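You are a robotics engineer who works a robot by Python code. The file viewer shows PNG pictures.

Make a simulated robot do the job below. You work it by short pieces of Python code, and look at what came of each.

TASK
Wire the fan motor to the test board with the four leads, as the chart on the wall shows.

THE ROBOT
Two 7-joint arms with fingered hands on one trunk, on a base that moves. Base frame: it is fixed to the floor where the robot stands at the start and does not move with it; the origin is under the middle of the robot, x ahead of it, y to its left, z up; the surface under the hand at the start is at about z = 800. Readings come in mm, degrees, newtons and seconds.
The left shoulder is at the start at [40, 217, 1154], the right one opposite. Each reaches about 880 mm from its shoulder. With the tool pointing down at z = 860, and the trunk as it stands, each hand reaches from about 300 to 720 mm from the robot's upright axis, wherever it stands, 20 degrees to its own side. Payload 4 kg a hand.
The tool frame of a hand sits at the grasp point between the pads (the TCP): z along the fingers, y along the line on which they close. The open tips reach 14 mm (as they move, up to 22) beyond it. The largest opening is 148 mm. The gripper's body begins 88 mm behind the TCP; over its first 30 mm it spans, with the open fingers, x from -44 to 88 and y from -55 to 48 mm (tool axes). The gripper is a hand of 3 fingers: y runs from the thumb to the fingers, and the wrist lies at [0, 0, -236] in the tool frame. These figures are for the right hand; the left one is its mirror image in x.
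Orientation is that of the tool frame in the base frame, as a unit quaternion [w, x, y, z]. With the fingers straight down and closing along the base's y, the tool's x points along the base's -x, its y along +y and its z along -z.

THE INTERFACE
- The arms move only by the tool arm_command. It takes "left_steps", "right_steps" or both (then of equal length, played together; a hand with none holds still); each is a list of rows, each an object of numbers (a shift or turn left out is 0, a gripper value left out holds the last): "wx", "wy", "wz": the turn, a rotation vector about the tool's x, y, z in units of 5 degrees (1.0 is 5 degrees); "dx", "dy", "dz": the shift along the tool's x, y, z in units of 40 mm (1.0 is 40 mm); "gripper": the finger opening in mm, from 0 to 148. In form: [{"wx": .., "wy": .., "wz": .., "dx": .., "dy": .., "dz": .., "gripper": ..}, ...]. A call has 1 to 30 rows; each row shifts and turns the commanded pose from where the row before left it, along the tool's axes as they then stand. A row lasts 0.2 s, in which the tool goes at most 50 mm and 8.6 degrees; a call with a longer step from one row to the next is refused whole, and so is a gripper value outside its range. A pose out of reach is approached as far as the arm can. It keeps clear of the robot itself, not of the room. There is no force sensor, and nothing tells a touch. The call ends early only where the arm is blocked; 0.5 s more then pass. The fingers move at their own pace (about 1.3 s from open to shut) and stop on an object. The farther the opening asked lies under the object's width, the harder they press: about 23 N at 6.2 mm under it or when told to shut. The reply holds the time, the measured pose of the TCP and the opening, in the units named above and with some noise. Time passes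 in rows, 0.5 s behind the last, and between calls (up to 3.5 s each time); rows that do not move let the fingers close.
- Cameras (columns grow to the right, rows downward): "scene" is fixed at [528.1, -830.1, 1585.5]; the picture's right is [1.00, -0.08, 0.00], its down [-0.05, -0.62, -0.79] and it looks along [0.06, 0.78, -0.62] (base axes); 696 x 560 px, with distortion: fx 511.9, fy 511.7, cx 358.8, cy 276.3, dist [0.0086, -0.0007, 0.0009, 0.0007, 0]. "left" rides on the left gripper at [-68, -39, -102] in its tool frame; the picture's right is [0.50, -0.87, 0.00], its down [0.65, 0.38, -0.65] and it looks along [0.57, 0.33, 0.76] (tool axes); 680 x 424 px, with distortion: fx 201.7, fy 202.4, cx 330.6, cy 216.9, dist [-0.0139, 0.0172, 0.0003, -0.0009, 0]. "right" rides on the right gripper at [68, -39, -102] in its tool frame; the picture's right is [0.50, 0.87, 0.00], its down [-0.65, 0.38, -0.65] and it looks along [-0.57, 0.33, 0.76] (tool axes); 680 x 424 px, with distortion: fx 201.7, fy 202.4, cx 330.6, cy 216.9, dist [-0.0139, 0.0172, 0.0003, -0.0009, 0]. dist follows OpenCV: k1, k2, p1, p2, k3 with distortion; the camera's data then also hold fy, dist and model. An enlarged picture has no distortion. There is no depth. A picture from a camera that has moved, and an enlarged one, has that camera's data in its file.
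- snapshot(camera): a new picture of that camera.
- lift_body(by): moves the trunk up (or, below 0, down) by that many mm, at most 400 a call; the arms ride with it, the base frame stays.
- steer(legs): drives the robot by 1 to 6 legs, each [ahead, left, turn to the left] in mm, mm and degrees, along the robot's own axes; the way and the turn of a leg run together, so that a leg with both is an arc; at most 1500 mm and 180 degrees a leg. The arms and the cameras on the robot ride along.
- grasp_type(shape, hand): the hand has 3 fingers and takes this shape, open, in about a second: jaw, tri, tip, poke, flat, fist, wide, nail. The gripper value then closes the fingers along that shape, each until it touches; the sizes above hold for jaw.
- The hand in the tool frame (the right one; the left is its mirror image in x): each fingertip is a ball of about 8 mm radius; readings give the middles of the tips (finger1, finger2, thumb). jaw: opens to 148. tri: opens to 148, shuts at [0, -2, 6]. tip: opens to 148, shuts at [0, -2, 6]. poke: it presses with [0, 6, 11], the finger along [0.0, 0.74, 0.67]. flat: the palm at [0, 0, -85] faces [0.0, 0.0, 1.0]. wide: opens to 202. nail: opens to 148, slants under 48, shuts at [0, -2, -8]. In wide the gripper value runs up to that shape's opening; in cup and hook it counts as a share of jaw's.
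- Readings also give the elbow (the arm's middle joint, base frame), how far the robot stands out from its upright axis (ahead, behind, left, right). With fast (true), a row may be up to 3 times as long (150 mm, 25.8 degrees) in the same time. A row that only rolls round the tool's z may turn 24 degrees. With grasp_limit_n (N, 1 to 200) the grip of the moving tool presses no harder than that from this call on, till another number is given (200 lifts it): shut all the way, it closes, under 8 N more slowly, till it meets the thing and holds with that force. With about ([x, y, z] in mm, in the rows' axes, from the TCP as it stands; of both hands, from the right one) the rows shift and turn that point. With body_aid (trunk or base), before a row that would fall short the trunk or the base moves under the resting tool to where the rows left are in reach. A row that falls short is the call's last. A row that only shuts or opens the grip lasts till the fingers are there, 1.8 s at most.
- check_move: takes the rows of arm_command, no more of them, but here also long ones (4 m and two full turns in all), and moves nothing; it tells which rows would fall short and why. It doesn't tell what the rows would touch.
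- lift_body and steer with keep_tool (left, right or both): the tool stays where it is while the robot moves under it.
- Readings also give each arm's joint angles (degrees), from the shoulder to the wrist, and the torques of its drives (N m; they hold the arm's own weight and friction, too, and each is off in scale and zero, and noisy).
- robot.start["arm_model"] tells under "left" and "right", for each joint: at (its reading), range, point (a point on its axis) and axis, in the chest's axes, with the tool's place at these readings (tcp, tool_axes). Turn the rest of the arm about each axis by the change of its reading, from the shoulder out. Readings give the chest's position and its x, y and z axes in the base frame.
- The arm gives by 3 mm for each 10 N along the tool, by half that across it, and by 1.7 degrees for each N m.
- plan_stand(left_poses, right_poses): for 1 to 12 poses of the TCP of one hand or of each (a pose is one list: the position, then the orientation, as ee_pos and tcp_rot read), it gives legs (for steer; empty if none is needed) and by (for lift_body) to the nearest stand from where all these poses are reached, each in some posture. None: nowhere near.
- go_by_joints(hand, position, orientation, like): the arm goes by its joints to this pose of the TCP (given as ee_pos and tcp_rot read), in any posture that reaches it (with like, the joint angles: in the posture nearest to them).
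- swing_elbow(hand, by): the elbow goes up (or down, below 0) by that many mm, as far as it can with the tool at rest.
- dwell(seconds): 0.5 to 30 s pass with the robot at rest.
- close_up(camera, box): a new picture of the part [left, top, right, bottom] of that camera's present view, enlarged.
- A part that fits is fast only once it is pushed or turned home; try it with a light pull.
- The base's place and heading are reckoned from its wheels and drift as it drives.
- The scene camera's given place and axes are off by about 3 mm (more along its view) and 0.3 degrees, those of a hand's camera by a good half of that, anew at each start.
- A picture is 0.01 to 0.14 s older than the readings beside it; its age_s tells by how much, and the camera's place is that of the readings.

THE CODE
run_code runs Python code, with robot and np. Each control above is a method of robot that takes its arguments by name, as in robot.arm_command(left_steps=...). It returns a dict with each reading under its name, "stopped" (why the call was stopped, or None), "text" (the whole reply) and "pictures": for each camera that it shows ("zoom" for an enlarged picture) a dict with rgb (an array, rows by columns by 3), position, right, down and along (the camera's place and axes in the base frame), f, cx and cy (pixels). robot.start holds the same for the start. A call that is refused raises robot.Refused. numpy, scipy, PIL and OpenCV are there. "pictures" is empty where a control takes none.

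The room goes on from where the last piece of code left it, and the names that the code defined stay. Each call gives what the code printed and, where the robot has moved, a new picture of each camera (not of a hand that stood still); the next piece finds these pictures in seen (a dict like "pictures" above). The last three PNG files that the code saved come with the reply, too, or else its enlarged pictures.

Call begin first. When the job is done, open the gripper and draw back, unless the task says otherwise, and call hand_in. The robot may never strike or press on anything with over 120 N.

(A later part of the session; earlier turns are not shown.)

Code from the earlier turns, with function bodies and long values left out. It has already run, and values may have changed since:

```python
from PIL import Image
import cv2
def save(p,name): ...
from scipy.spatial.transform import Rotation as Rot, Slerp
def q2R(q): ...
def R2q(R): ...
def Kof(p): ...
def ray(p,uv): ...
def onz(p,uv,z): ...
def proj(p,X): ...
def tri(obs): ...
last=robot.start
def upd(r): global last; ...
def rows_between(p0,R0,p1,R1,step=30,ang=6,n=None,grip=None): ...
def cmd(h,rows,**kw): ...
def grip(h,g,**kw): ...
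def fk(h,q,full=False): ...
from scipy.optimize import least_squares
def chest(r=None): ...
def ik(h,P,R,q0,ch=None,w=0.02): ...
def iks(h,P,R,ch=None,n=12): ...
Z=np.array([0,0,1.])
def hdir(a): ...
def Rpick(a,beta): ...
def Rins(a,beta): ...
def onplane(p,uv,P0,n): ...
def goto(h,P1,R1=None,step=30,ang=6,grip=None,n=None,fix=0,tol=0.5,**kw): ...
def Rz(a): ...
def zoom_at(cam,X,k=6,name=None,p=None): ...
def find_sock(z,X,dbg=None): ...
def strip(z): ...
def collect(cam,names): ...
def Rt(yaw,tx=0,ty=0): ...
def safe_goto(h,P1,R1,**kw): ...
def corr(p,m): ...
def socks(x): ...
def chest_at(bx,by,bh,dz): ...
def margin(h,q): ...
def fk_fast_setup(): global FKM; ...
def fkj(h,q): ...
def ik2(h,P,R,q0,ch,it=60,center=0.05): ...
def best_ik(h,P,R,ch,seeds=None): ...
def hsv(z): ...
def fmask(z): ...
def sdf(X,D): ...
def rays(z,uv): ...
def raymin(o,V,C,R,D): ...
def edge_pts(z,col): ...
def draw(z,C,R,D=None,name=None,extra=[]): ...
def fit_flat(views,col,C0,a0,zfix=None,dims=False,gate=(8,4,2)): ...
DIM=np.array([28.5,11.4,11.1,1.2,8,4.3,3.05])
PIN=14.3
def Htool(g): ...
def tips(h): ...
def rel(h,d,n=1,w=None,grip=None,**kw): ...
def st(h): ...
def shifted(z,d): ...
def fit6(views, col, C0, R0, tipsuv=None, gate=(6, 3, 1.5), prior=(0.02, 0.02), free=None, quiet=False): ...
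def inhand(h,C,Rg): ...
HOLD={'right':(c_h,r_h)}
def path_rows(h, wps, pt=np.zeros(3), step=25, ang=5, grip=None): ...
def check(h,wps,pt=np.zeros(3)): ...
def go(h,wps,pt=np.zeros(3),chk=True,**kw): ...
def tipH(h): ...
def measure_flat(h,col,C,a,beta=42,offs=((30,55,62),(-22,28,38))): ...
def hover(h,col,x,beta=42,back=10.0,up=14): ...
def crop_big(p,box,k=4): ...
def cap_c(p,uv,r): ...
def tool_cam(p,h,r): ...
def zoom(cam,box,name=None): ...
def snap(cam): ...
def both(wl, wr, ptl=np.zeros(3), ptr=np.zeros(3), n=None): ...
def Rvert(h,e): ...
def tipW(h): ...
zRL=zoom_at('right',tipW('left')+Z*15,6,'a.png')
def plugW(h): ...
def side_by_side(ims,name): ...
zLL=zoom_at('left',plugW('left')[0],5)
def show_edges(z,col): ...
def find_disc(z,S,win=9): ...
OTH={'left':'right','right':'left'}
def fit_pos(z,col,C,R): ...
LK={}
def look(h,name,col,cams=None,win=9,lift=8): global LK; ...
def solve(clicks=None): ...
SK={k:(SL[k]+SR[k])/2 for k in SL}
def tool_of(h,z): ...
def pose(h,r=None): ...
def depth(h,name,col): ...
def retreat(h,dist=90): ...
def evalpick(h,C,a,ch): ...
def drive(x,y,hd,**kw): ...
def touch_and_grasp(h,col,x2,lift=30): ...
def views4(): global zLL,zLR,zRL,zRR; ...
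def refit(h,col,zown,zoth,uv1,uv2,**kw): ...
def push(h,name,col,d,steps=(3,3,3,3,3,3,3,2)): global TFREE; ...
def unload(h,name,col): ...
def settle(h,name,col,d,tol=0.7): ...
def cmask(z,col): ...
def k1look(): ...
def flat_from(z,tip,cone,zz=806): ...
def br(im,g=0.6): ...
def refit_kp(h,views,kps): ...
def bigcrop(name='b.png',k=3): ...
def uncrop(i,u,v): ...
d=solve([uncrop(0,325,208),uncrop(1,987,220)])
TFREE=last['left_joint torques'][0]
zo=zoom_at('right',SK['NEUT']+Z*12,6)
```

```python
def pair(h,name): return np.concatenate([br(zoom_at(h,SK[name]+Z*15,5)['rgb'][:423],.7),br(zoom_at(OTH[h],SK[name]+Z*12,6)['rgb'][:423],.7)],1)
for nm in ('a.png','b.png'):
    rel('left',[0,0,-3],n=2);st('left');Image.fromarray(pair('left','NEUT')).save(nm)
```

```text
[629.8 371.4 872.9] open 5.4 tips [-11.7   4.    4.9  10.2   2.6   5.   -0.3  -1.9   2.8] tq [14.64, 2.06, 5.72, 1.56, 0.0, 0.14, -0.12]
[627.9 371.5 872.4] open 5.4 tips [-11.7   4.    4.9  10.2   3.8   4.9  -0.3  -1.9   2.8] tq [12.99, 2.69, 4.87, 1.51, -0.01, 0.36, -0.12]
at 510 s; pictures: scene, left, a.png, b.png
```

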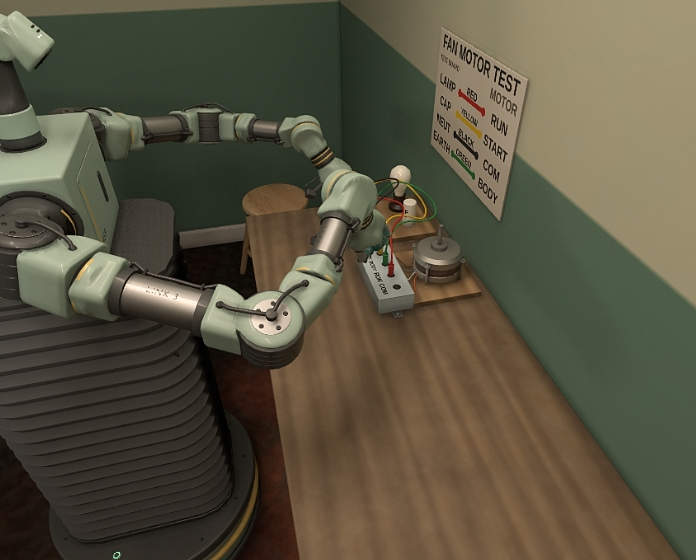

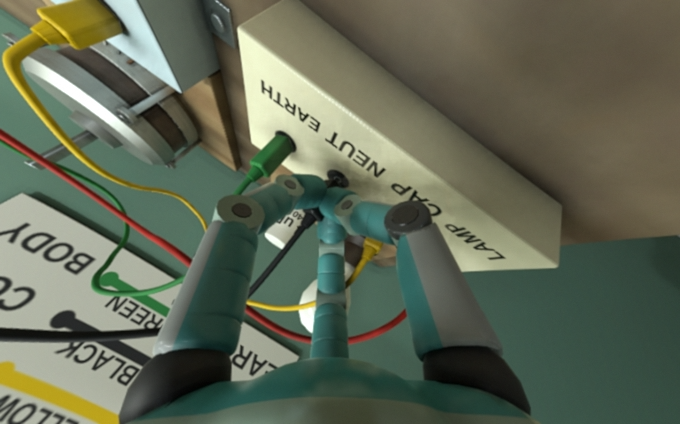

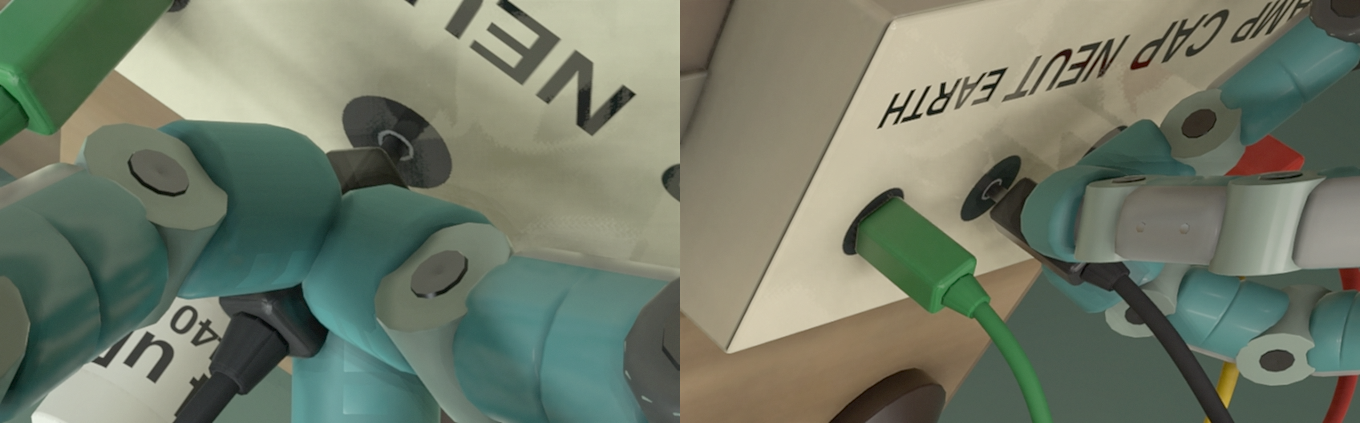

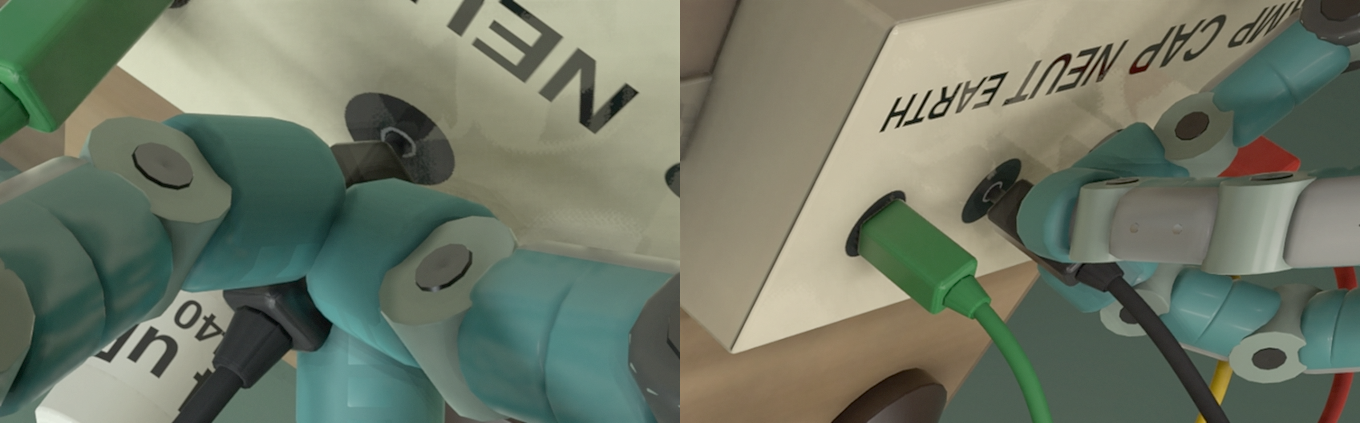

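```python
def push_blind(h,zsnap,maxn=6):
    for i in range(maxn):
        rel(h,[0,0,-3],n=2);st(h)
        if last[h+'_ee_pos'][2]<zsnap: rel(h,[0,0,-1.5]);st(h);break
        if TFREE-last[h+'_joint torques'][0]>11: print('force high');break
push_blind('left',868,5)
Image.fromarray(pair('left','NEUT')).save('a.png')
```

```text
[628.6 372.6 871.5] open 5.5 tips [-11.7   4.    4.9  10.2   3.8   4.9  -0.3  -1.9   2.8] tq [11.61, 1.69, 3.81, 0.77, 0.02, 0.55, -0.14]
[628.4 371.7 867.1] open 5.6 tips [-11.7   4.    4.9  10.2   3.8   4.9   0.1  -1.    1.9] tq [12.88, 1.66, 4.26, 1.15, -0.17, 0.3, -0.1]
[628.1 371.7 866.8] open 5.6 tips [-11.7   4.    4.9  10.2   3.8   4.9   0.1  -1.    1.9] tq [11.61, 2.34, 4.09, 1.47, -0.16, 0.52, -0.07]
at 512 s; pictures: scene, left, a.png
```

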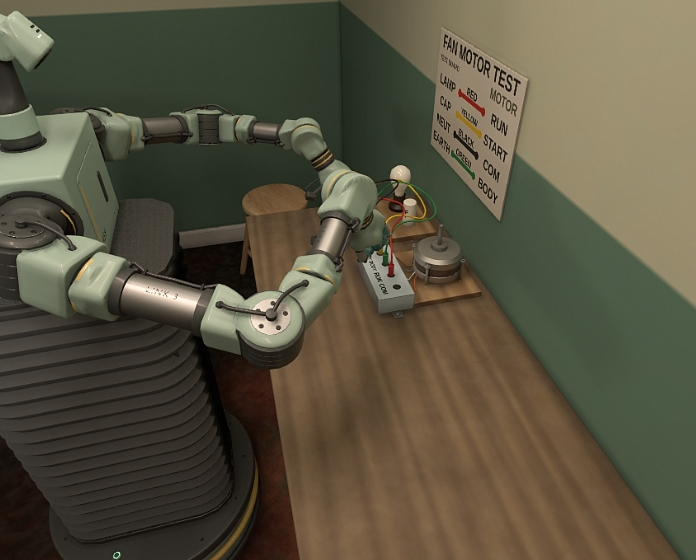

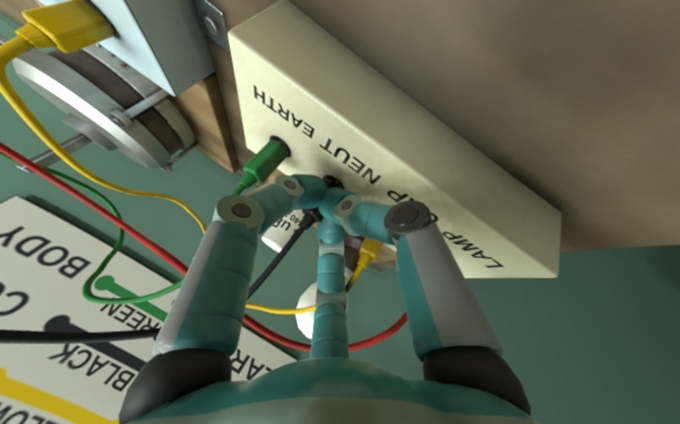

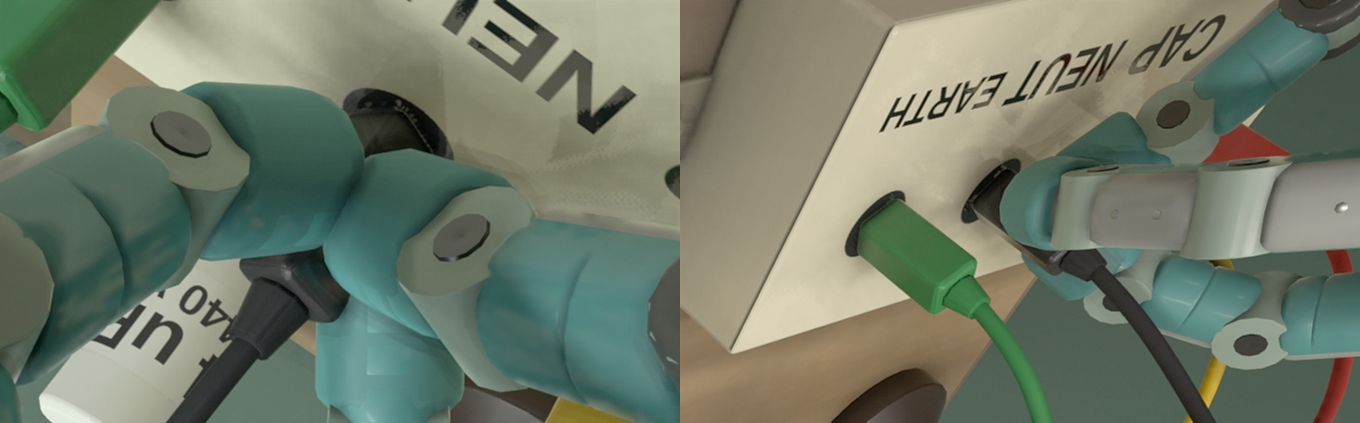

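```python
def unload2(h):
    rel(h,[0,0,7],n=3);st(h)
    for i in range(4):
        if last[h+'_joint torques'][0]>TFREE+0.8: break
        rel(h,[0,0,1.5],n=1);st(h)
    rel(h,[0,0,-2],n=1);st(h)
unload2('left')
grip('left',20);st('left')
P,R=pose('left');e=R[:,2]*[1,1,0];e/=np.linalg.norm(e)
rel('left',-e*6+Z*4,n=2);rel('left',-e*20+Z*8,n=3);grip('left',26);rel('left',-e*50+Z*45,n=5);st('left')
go('left',[([545,330,945],Rins(-62,35))])
upd(robot.dwell(seconds=0.5))
zLR=zoom_at('left',plugW('right')[0],6);zRR=zoom_at('right',plugW('right')[0],5)
side_by_side([br(zRR['rgb']),br(zLR['rgb'])],'a.png')
save(zoom_at('right',SK['NEUT']+Z*20,4),'b.png');st('right')
```

```text
[628.4 371.9 867.5] open 5.5 tips [-11.7   4.    4.9   9.9   2.8   5.4   0.2  -1.8   2.4] tq [16.98, 2.79, 7.23, 2.19, -0.06, -0.42, -0.17]
[628.1 371.9 868.3] open 5.6 tips [-11.3   2.6   5.3  11.2   2.8   5.3   0.2  -1.8   2.4] tq [19.32, 3.19, 7.94, 2.53, -0.15, -0.39, -0.08]
[628.2 372.  868.4] open 5.2 tips [-11.3   2.6   5.3  10.3   3.1   5.    0.2  -1.8   2.4] tq [17.96, 2.1, 7.51, 1.34, -0.16, -0.73, -0.18]
[629.2 371.6 867.7] open 20.4 tips [-15.9   9.    5.8  17.5  11.4   6.1   0.3 -16.9   4.2] tq [16.84, 3.62, 5.94, 1.91, 0.06, 0.2, -0.13]
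[559.8 401.1 921. ] open 25.4 tips [-18.6  11.3   5.6  17.7  11.    6.1   0.3 -21.    6. ] tq [15.67, 3.78, 8.36, 1.49, 0.02, -0.16, -0.16]
left pt at [544.3 328.9 946.4] err [-0.7 -1.1  1.4] ang 0.25 q [  76.2   53.   -70.5   89.8 -101.1   83.3  116.5]
[627.8  63.  959.8] open 5.1 tips [  9.9   2.9   4.7 -10.9   4.5   4.9  -0.1  -4.5   4. ] tq [20.15, 0.01, 7.05, 0.96, 0.2, -0.38, 0.08]
at 523 s; pictures: scene, left, a.png, b.png
```

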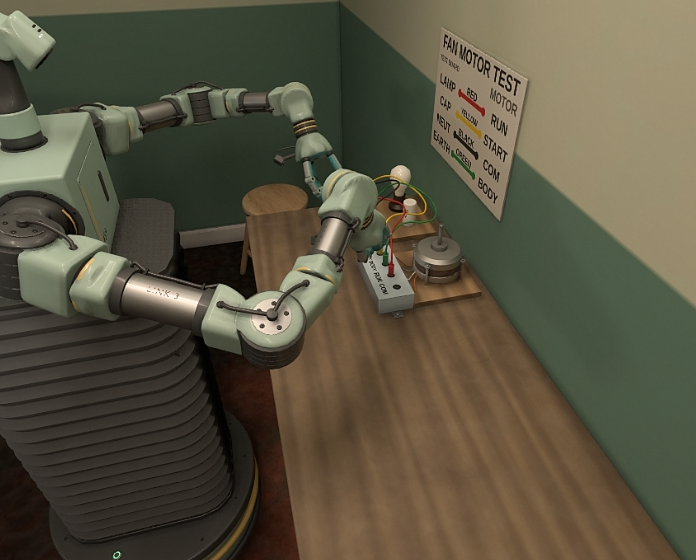

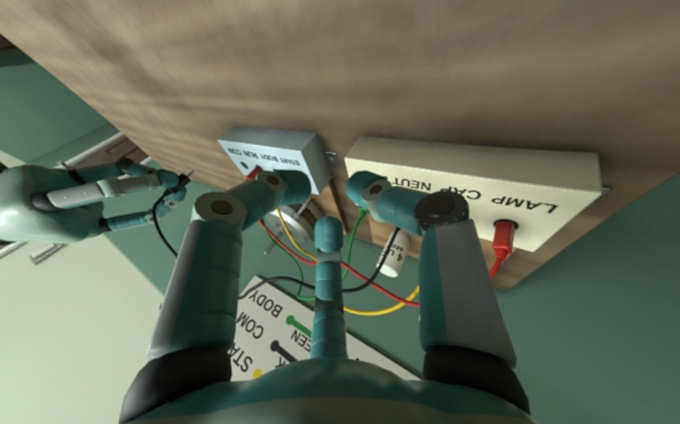

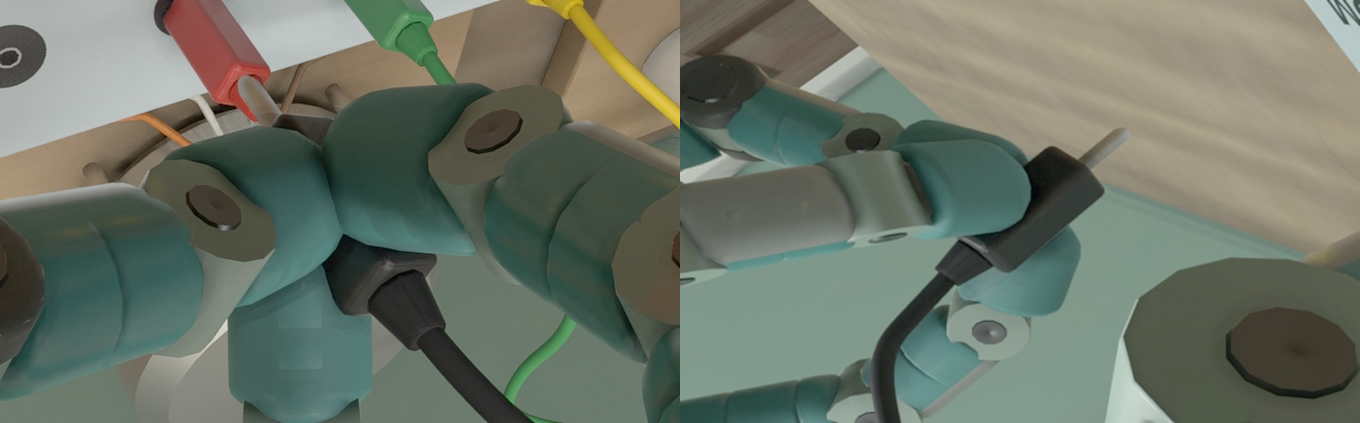

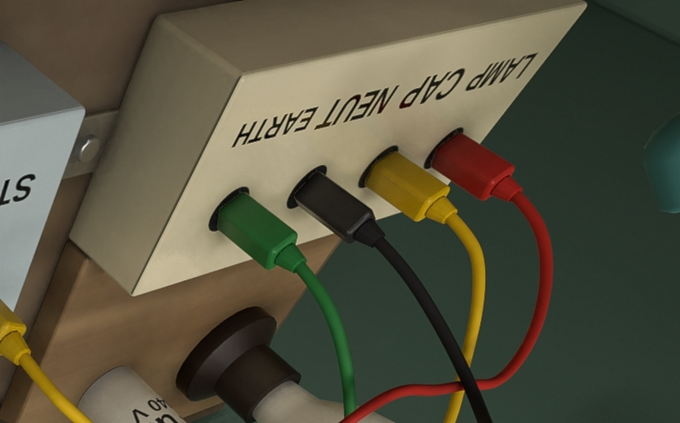

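```python
side_by_side(refit_kp('right',[zRR,zLR],[[(247,84),(427,336)],[(441,135),(266,278)]]),'b.png')
go('left',[([555,300,950],Rins(-50,40))])
go('right',[(SK['COM']+Z*50+[-15,-10,0],Rvert('right',70)),(SK['COM']+Z*16+[-2,0,0],Rvert('right',70))],tipH('right'),step=12)
upd(robot.dwell(seconds=0.5))
d=look('right','COM','black',win=14);st('right')
```

```text
right [-1.  -0.9  0.5 -0.6  1.2  1.1 -7.   1.6] [1.1 2.8 9.4] [0.001, -0.57, 0.821] tip [  1.1 -13.5  32.8] world axis [0.017, -0.017, -1.0] res 0.14
left pt at [554.4 297.5 951.7] err [-0.6 -2.5  1.7] ang 0.37 q [  71.2   53.8  -66.3   99.2 -107.    72.1  140.4]
right pt at [689.6  62.9 857.8] err [ 0.6  0.9 -2.5] ang 0.43 q [  69.3   24.3  -62.6   73.  -126.2   80.3  137.7]
right socket [690.2  61.5 844.3] r 9.01 n 90 tip px [367.3 233.5]
left socket [691.2  58.1 844.3] r 9.06 n 90 tip px [311.4 220.8]
tip - socket [-0.51, 1.22, 13.46] miss [0.0, 0.0] own only [-0.5, 1.2, 13.5]
[687.9  54.1 893.6] open 5.1 tips [  9.9   2.9   4.7 -10.9   4.5   4.9  -0.1  -4.5   4. ] tq [21.97, 0.26, 6.36, 2.03, 0.25, -0.38, 0.1]
at 527 s; pictures: scene, right, left, b.png, a.png
```

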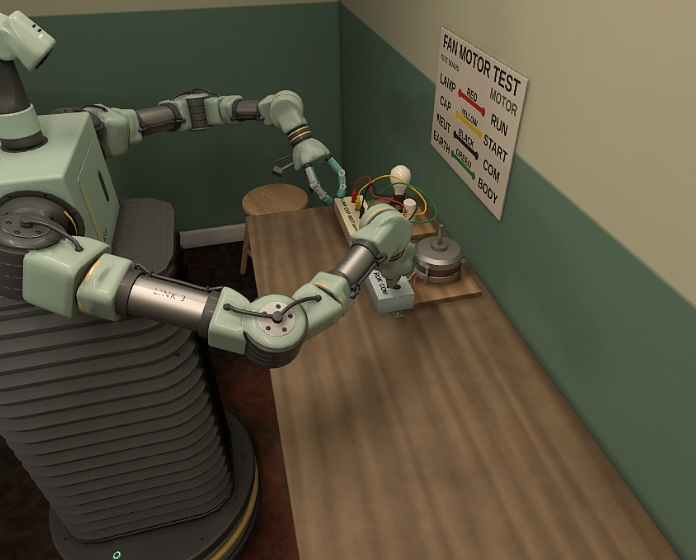

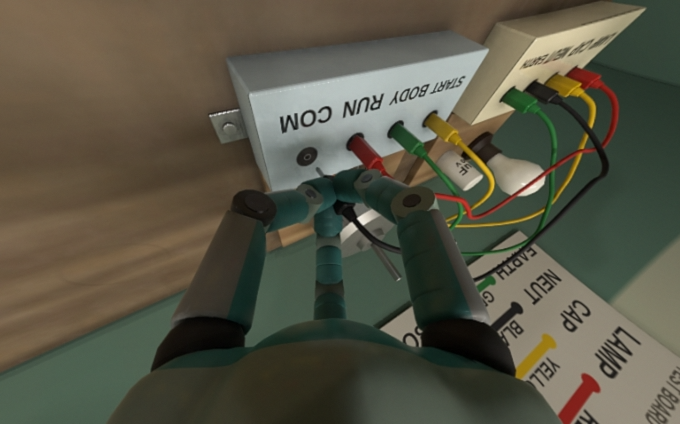

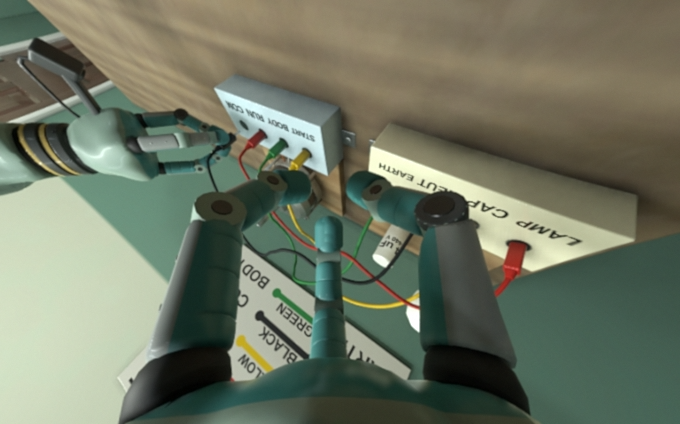

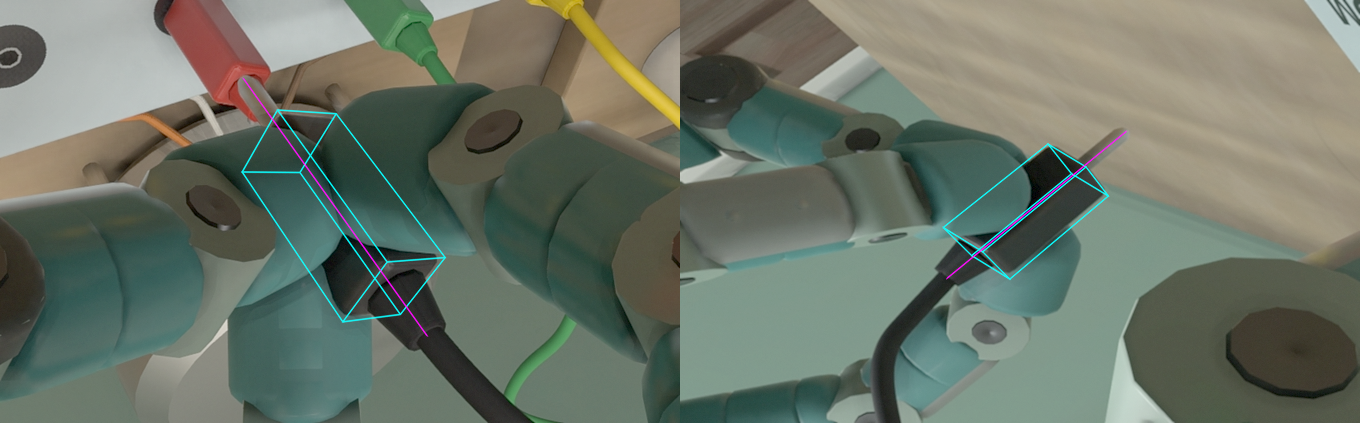

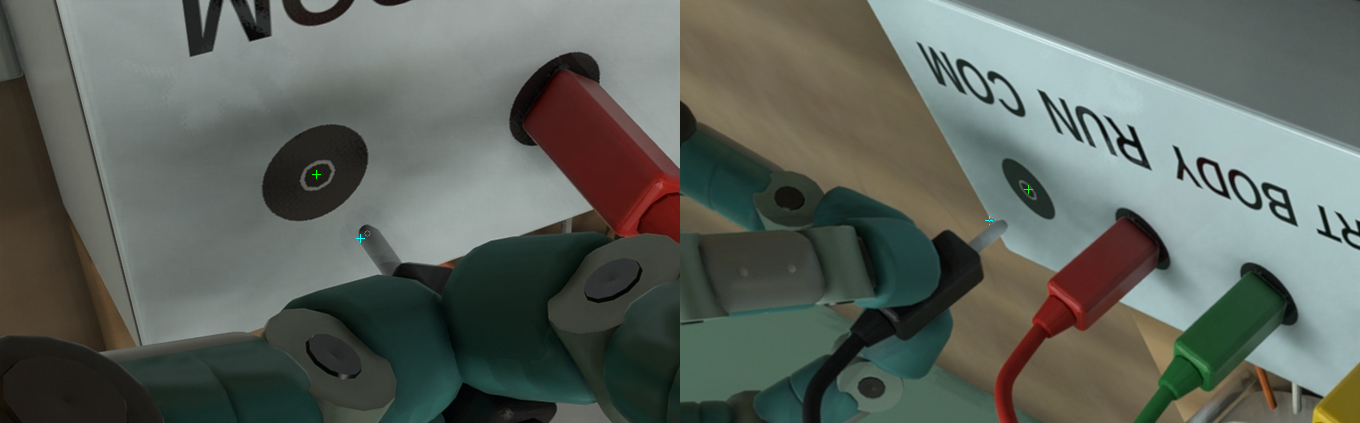

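```python
d=solve([None,(320,227)])
rel('right',[-d[0],-d[1],4-d[2]],n=4);upd(robot.dwell(seconds=0.5));st('right')
d=look('right','COM','black',win=5);bigcrop()
```

```text
tip - socket [1.25, 2.41, 12.28] miss [0.41, 0.42] own only [-0.5, 1.2, 13.5]
[686.2  52.2 886.9] open 5.1 tips [  9.9   2.9   4.7 -10.9   4.5   4.9  -0.1  -4.5   4. ] tq [21.65, -0.06, 6.39, 1.9, 0.29, -0.35, 0.11]
right socket [692.1  62.3 844.3] r 9.12 n 84 tip px [332.2 203.8]
left socket [691.1  58.2 844.3] r 9.06 n 90 tip px [311.7 192.1]
tip - socket [-4.12, -2.63, 7.82] miss [0.02, 0.02] own only [-4.1, -2.6, 7.8]
at 529 s; pictures: scene, right, a.png, b.png
```

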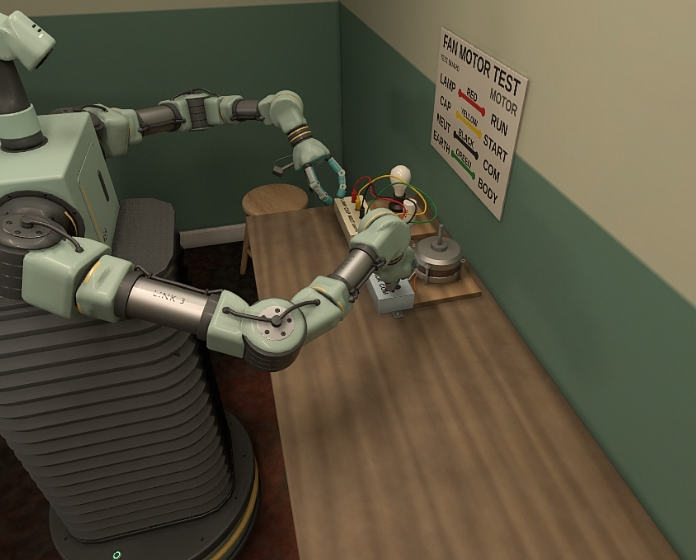

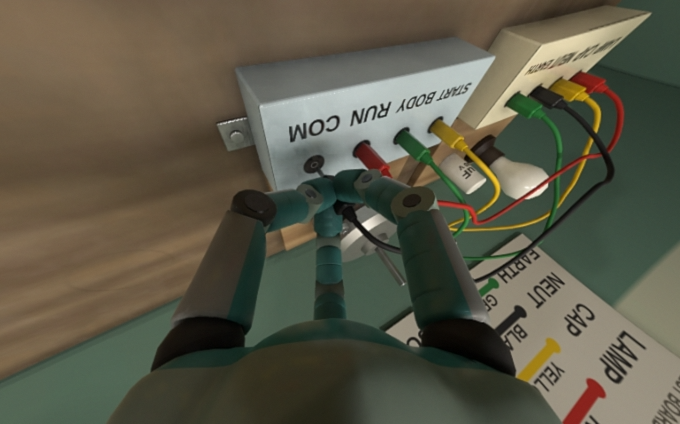

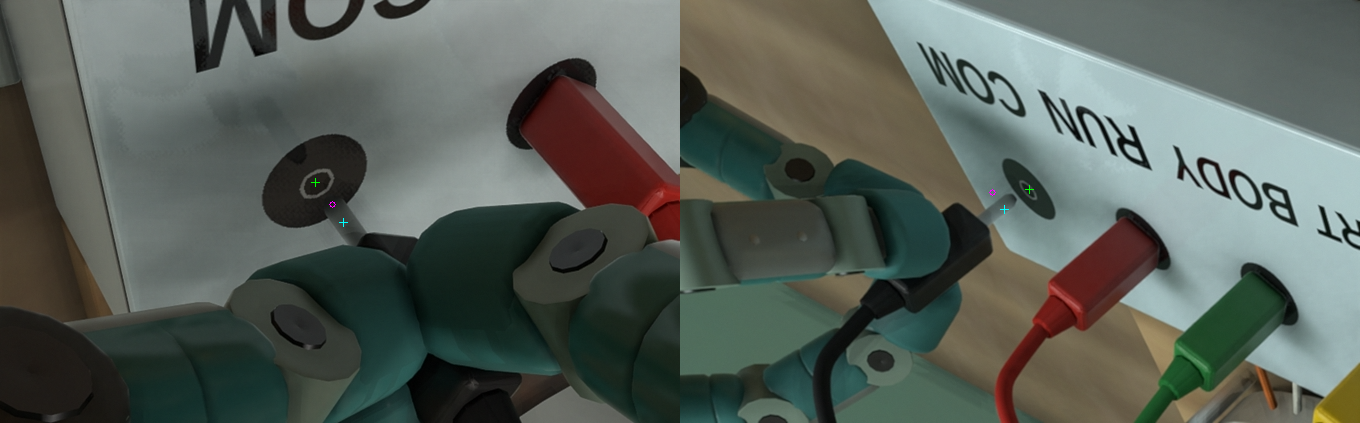

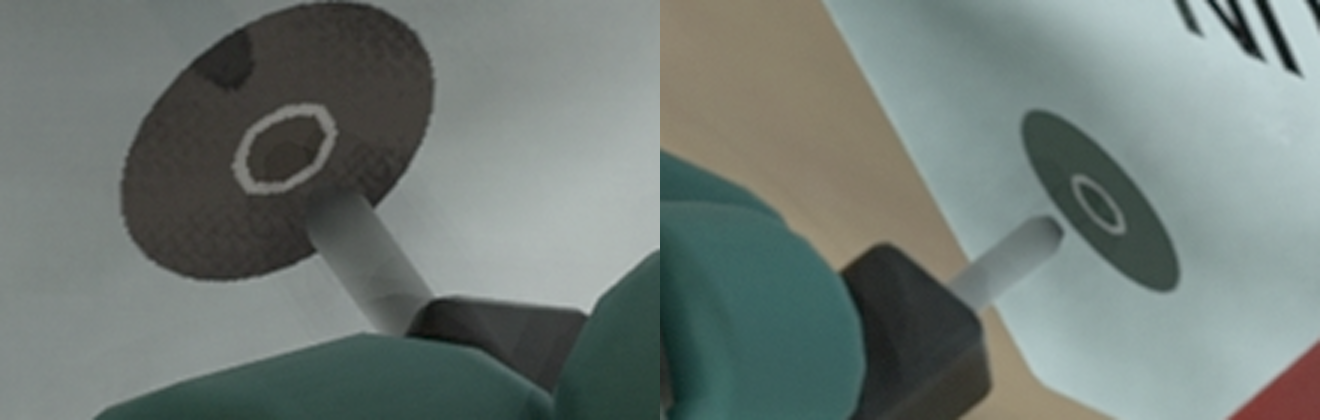

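```python
d=solve([None,uncrop(1,1045,233)])
TFREE=last['right_joint torques'][0]
if np.linalg.norm(d[:2])<1.6:
    rel('right',[-d[0]*0.8,-d[1]*0.8,-(d[2]-2)],n=1)
    rel('right',[0,0,-5],n=3);st('right')
    for i in range(2):
        rel('right',[0,0,-3],n=2);st('right')
    Image.fromarray(pair('right','COM')).save('a.png')
```

```text
tip - socket [-1.02, -0.37, 4.87] miss [0.08, 0.13] own only [-4.1, -2.6, 7.8]
[685.9  53.3 878.3] open 5.0 tips [  9.9   2.9   4.7 -10.9   4.5   4.9  -0.1  -4.5   4. ] tq [20.18, -0.73, 5.79, 2.12, 0.25, -0.33, 0.1]
[685.5  52.8 877.4] open 5.1 tips [  9.9   2.9   4.7 -10.9   4.5   4.9  -0.1  -4.5   4. ] tq [18.84, -0.54, 4.75, 1.59, 0.32, -0.05, 0.08]
[686.5  53.  873.8] open 5.1 tips [  9.9   2.9   4.7 -10.9   4.5   4.9  -0.1  -4.5   4. ] tq [18.58, -0.48, 4.91, 1.43, 0.21, -0.12, 0.13]
at 532 s; pictures: scene, right, a.png
```

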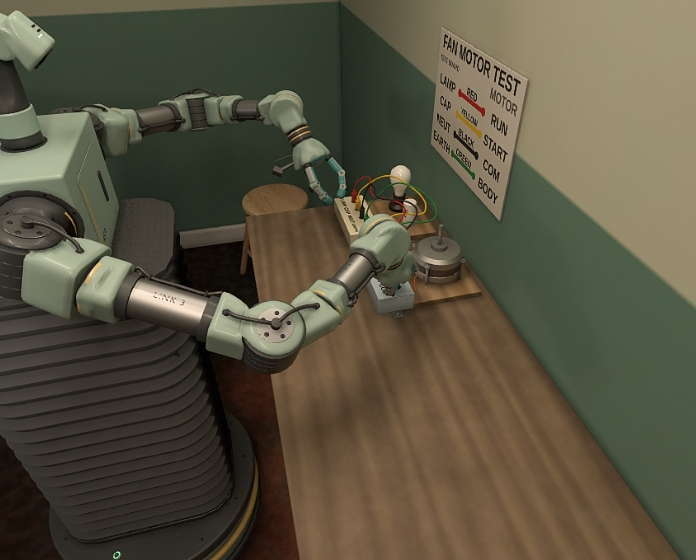

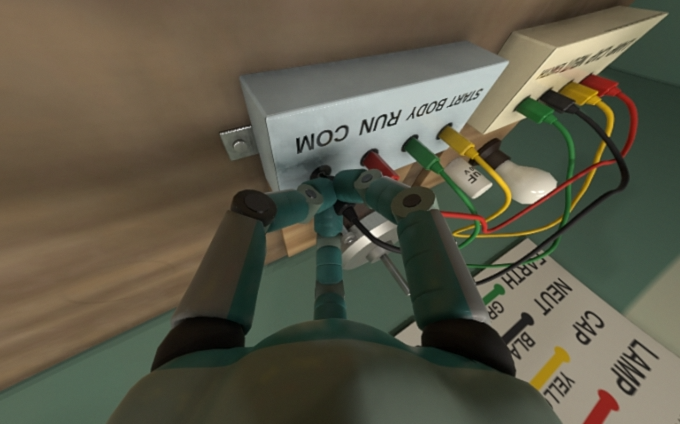

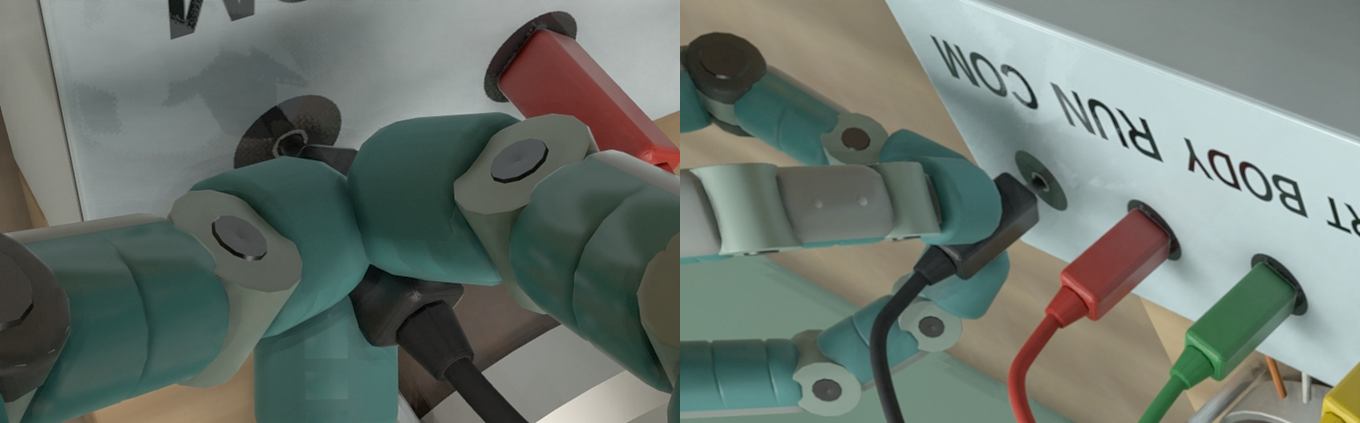

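```python
push_blind('right',868,6)
Image.fromarray(pair('right','COM')).save('a.png')
```

```text
[686.7  52.  871.6] open 5.2 tips [ 10.5   4.6   4.8 -10.9   4.5   4.9  -0.1  -4.5   4. ] tq [17.2, -0.4, 4.0, 1.3, 0.18, 0.07, 0.03]
[685.4  50.9 870.9] open 5.3 tips [ 10.5   4.6   4.8 -10.9   4.5   4.9  -0.1  -3.4   3.9] tq [15.94, -0.08, 3.24, 0.12, 0.03, 0.19, 0.09]
[687.4  51.7 870. ] open 6.1 tips [ 10.5   4.6   4.8 -10.9   4.5   4.9   0.2  -3.7   2.6] tq [14.19, -0.37, 2.1, -0.29, -0.23, 0.3, 0.15]
[687.2  51.6 865.6] open 6.1 tips [ 10.5   4.6   4.8 -10.9   4.5   4.9   0.2  -3.7   2.6] tq [15.74, 0.54, 3.34, 1.08, -0.26, 0.11, 0.12]
[687.1  51.5 865.4] open 6.1 tips [ 10.5   4.6   4.8 -10.9   4.5   4.9   0.2  -3.7   2.6] tq [13.71, 0.05, 2.38, 0.28, -0.3, 0.34, 0.05]
at 536 s; pictures: scene, right, a.png
```

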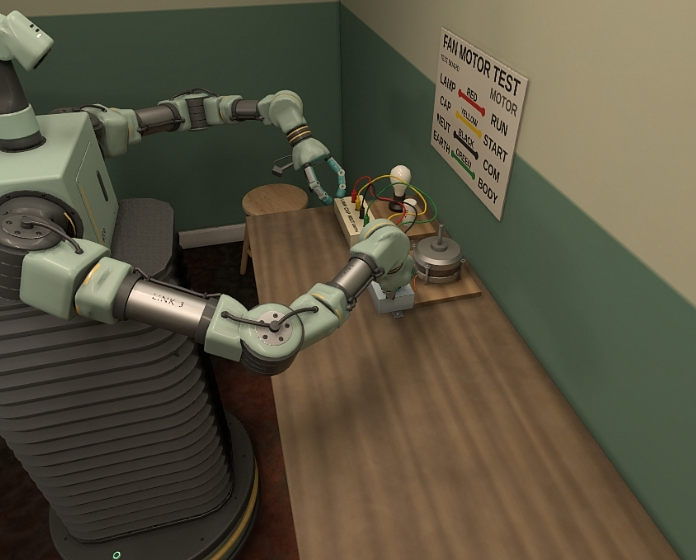

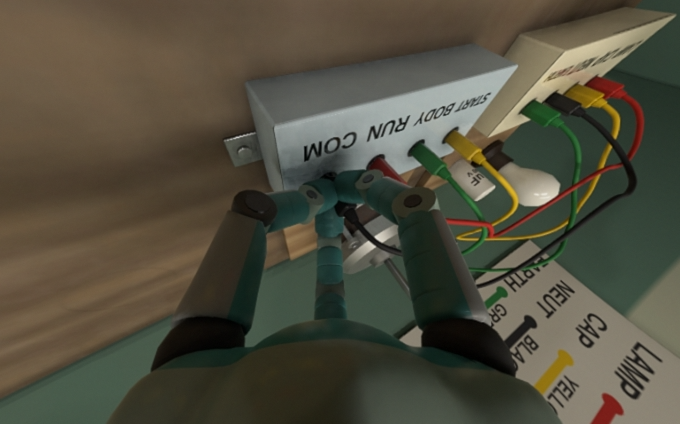

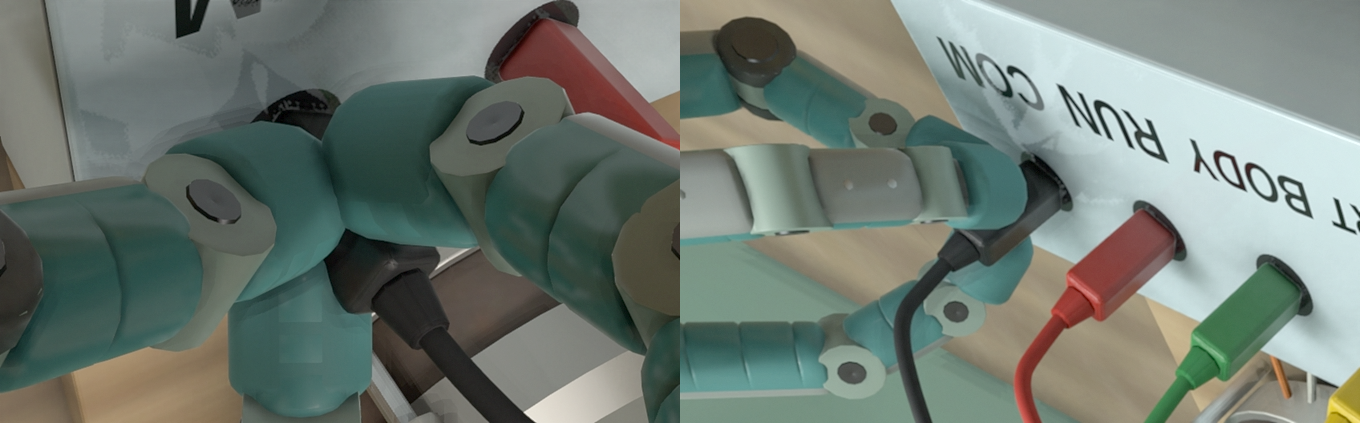

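```python
unload2('right')
grip('right',20);retreat('right')
both(([520,420,900],Rins(-55,45)),([570,20,900],Rins(70,45)))
upd(robot.dwell(seconds=3))
z1=zoom_at('left',(SK['CAP']+SK['NEUT'])/2+Z*15,2.2);z2=zoom_at('right',(SK['BODY']+SK['RUN'])/2+Z*15,2.2)
side_by_side([br(z1['rgb'],.75),br(z2['rgb'],.75)],'a.png')
z3=zoom_at('right',(SK['CAP']+SK['NEUT'])/2+Z*15,5);z4=zoom_at('left',(SK['BODY']+SK['RUN'])/2+Z*15,4.5)
side_by_side([br(z3['rgb'],.75),br(z4['rgb'],.75)],'b.png')
```

```text
[687.3  51.6 866. ] open 5.8 tips [ 10.5   4.6   4.8 -10.9   4.5   4.9   0.2  -3.7   2.6] tq [19.98, 0.92, 4.98, 1.95, -0.05, -0.07, 0.14]
[686.9  51.7 866.3] open 5.8 tips [ 10.5   4.6   4.8 -10.9   4.5   4.9   0.2  -3.9   4.1] tq [20.74, -0.36, 5.23, 2.83, 0.38, 0.09, 0.15]
[687.   51.9 866.6] open 5.8 tips [ 10.5   4.6   4.8 -10.9   4.5   4.9   0.6  -5.8   3.7] tq [22.32, -1.29, 6.14, 3.04, 0.67, -0.35, 0.05]
[687.3  52.4 866.9] open 5.8 tips [  9.7   3.    4.8 -10.9   4.5   4.9   0.6  -5.8   3.7] tq [24.26, -0.37, 7.02, 3.75, 0.67, -0.54, 0.11]
[687.3  52.6 867. ] open 5.8 tips [  9.7   3.    4.8 -10.9   4.5   4.9   0.6  -5.8   3.7] tq [23.24, -0.3, 7.24, 3.66, 0.61, -0.59, 0.11]
[661.4 -15.5 956.6] open 25.2 tips [ 18.3  10.7   5.9 -17.5  11.    5.8  -0.2 -21.3   6. ] tq [20.21, 0.56, 6.29, 1.32, 0.24, -0.28, 0.12]
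left [519.  421.3 899.2] err [-1.   1.3 -0.8] [ 60.4  63.1 -61.4  83.3 -86.8  72.4 102.7]
right [569.8  19.8 899.1] err [-0.2 -0.2 -0.9] [  53.3   40.5  -54.3  110.3 -131.5   73.6  156.8]
at 549 s; pictures: scene, right, left, a.png, b.png
```

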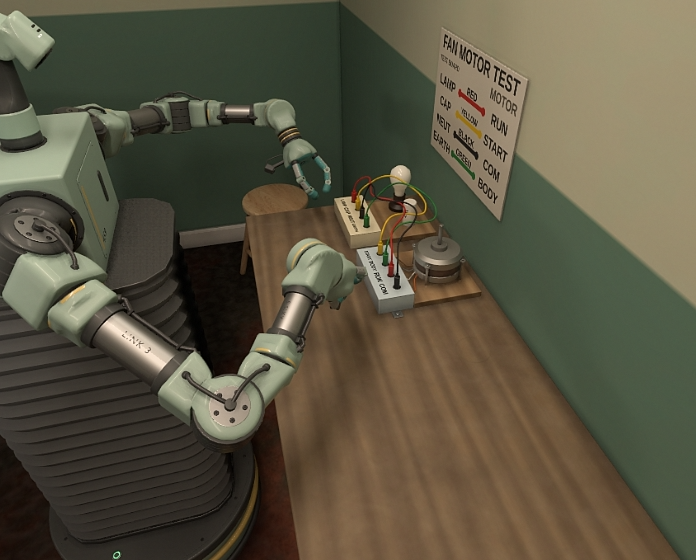

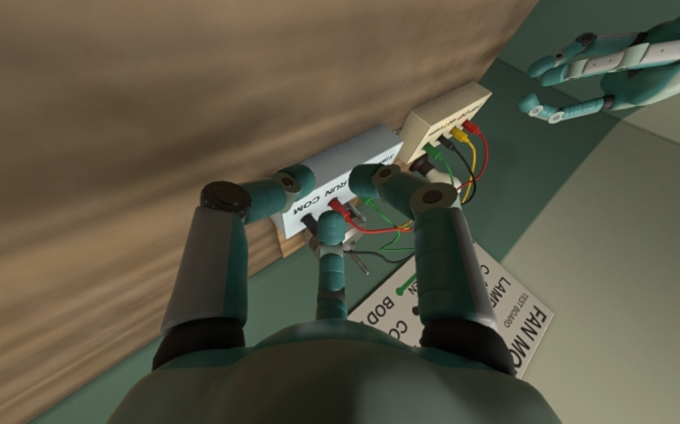

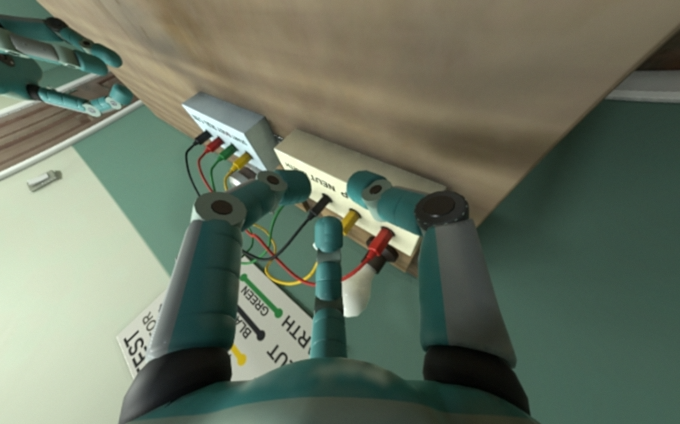

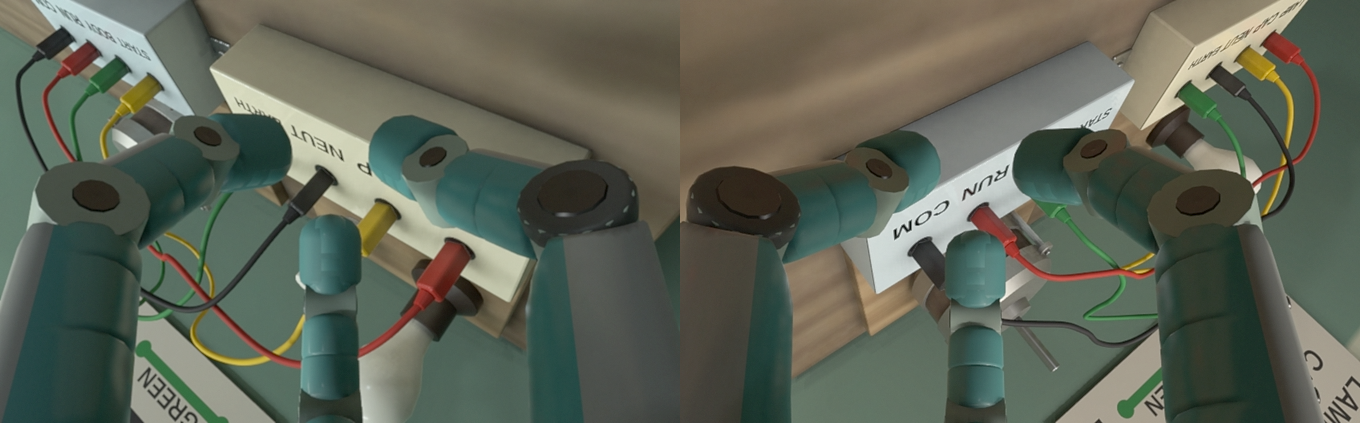

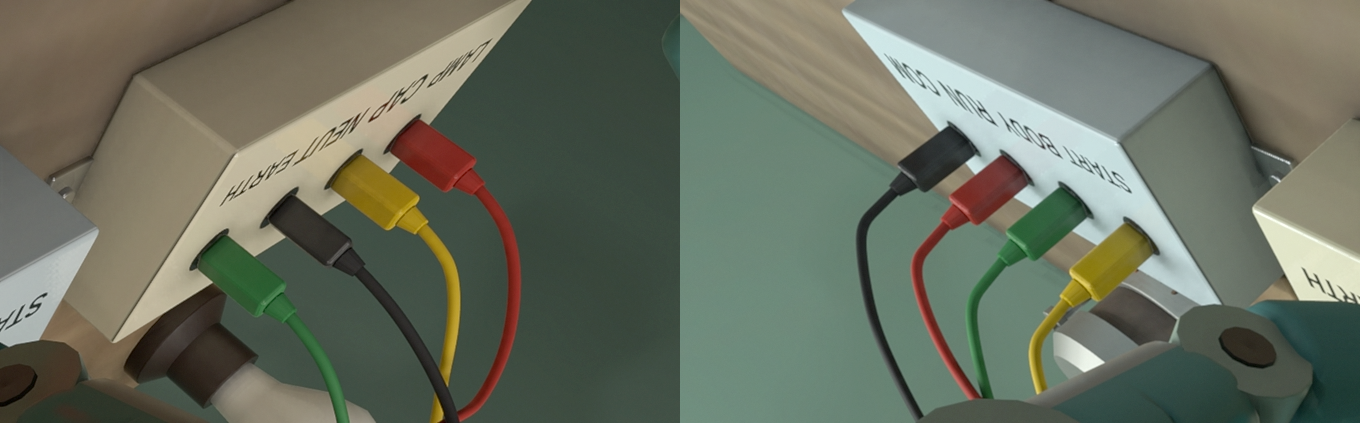

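```python
both(([440,420,1060],Rins(-70,15)),([480,-100,1060],Rins(90,15)))
upd(robot.arm_command(left_steps=[dict(gripper=148)],right_steps=[dict(gripper=148)]))
upd(robot.dwell(seconds=10))
zoom('scene',[320,155,490,325],'a.png');zoom('scene',[325,170,441,263],'b.png');zoom('scene',[345,215,461,320],'c.png')
print(last['left_ee_pos'],last['right_ee_pos'],last['left_opening'],last['right_opening'])
```

```text
left [ 439.7  419.4 1061. ] err [-0.3 -0.6  1. ] [  99.3   61.5  -78.    95.  -115.3  122.1   95.7]
right [ 481.3 -101.  1060.4] err [ 1.3 -1.   0.4] [  92.4   48.6  -66.5  115.8 -115.1  119.3  129.9]
[441.6, 419.7, 1061.7] [480.2, -100.9, 1060.6] 147.3 148.1
at 563 s; pictures: scene, right, left, a.png, b.png, c.png
```

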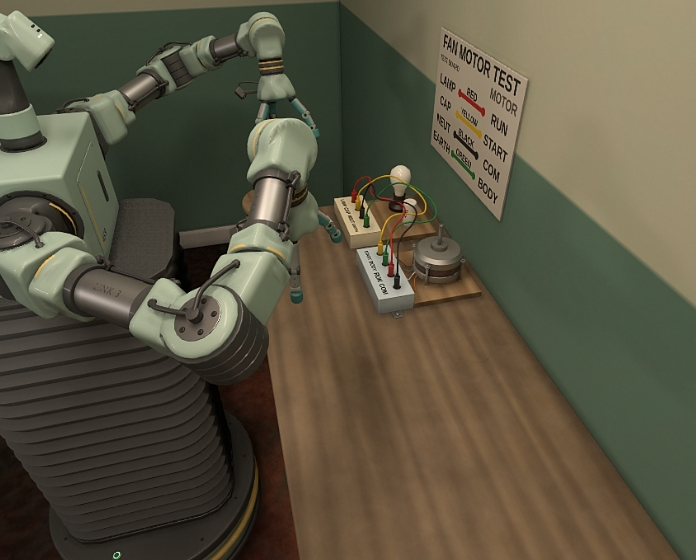

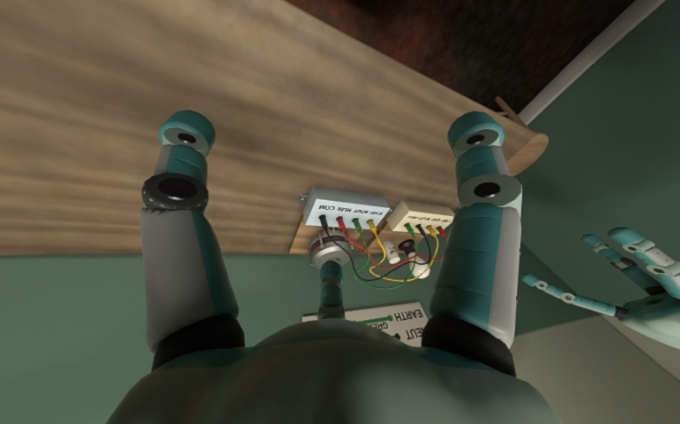

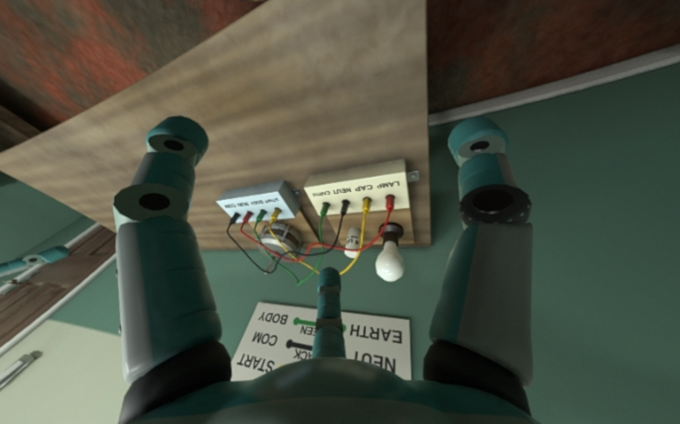

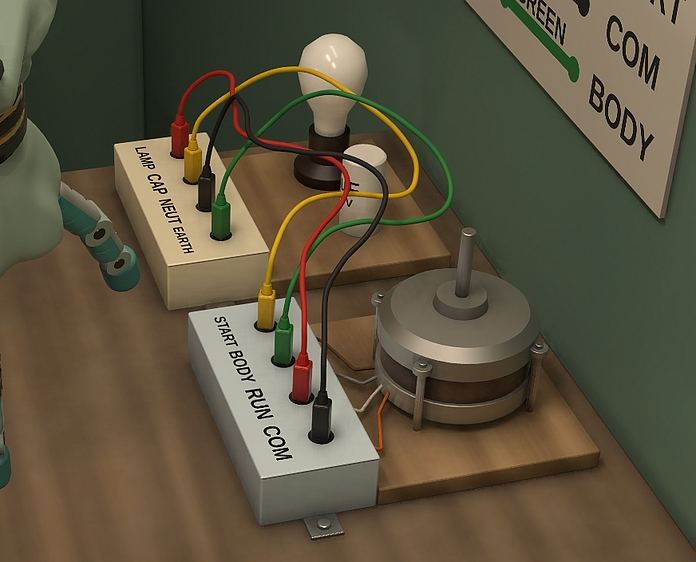

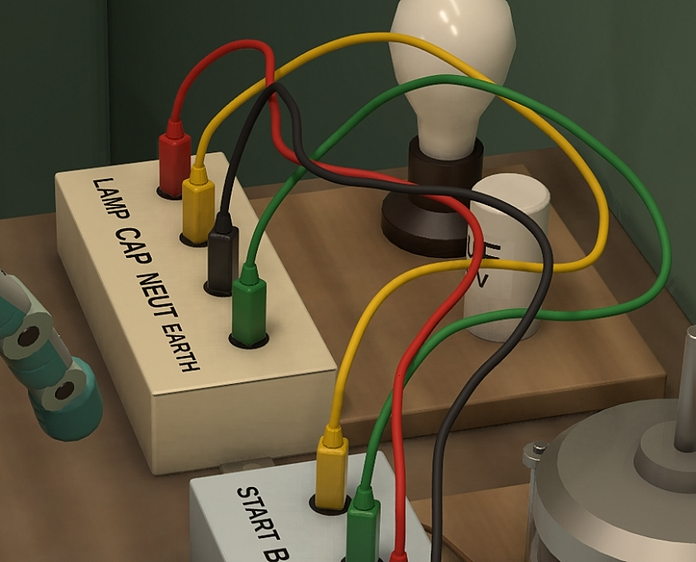

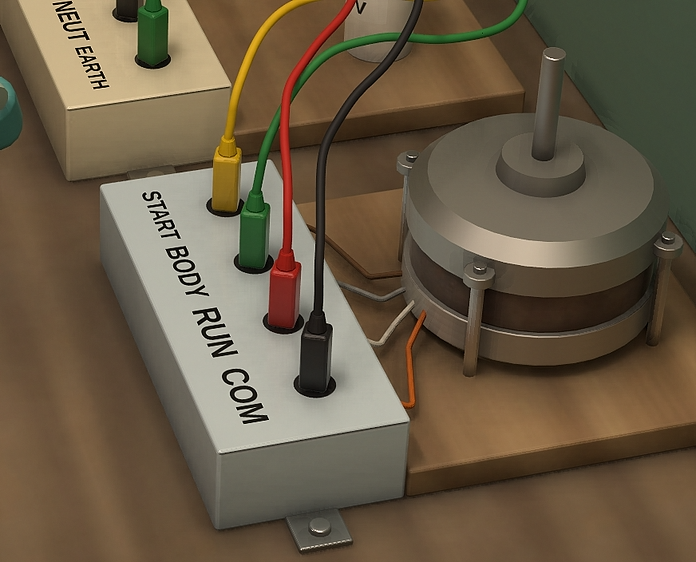

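Request:
hand_in()

```text
Handed in.
```

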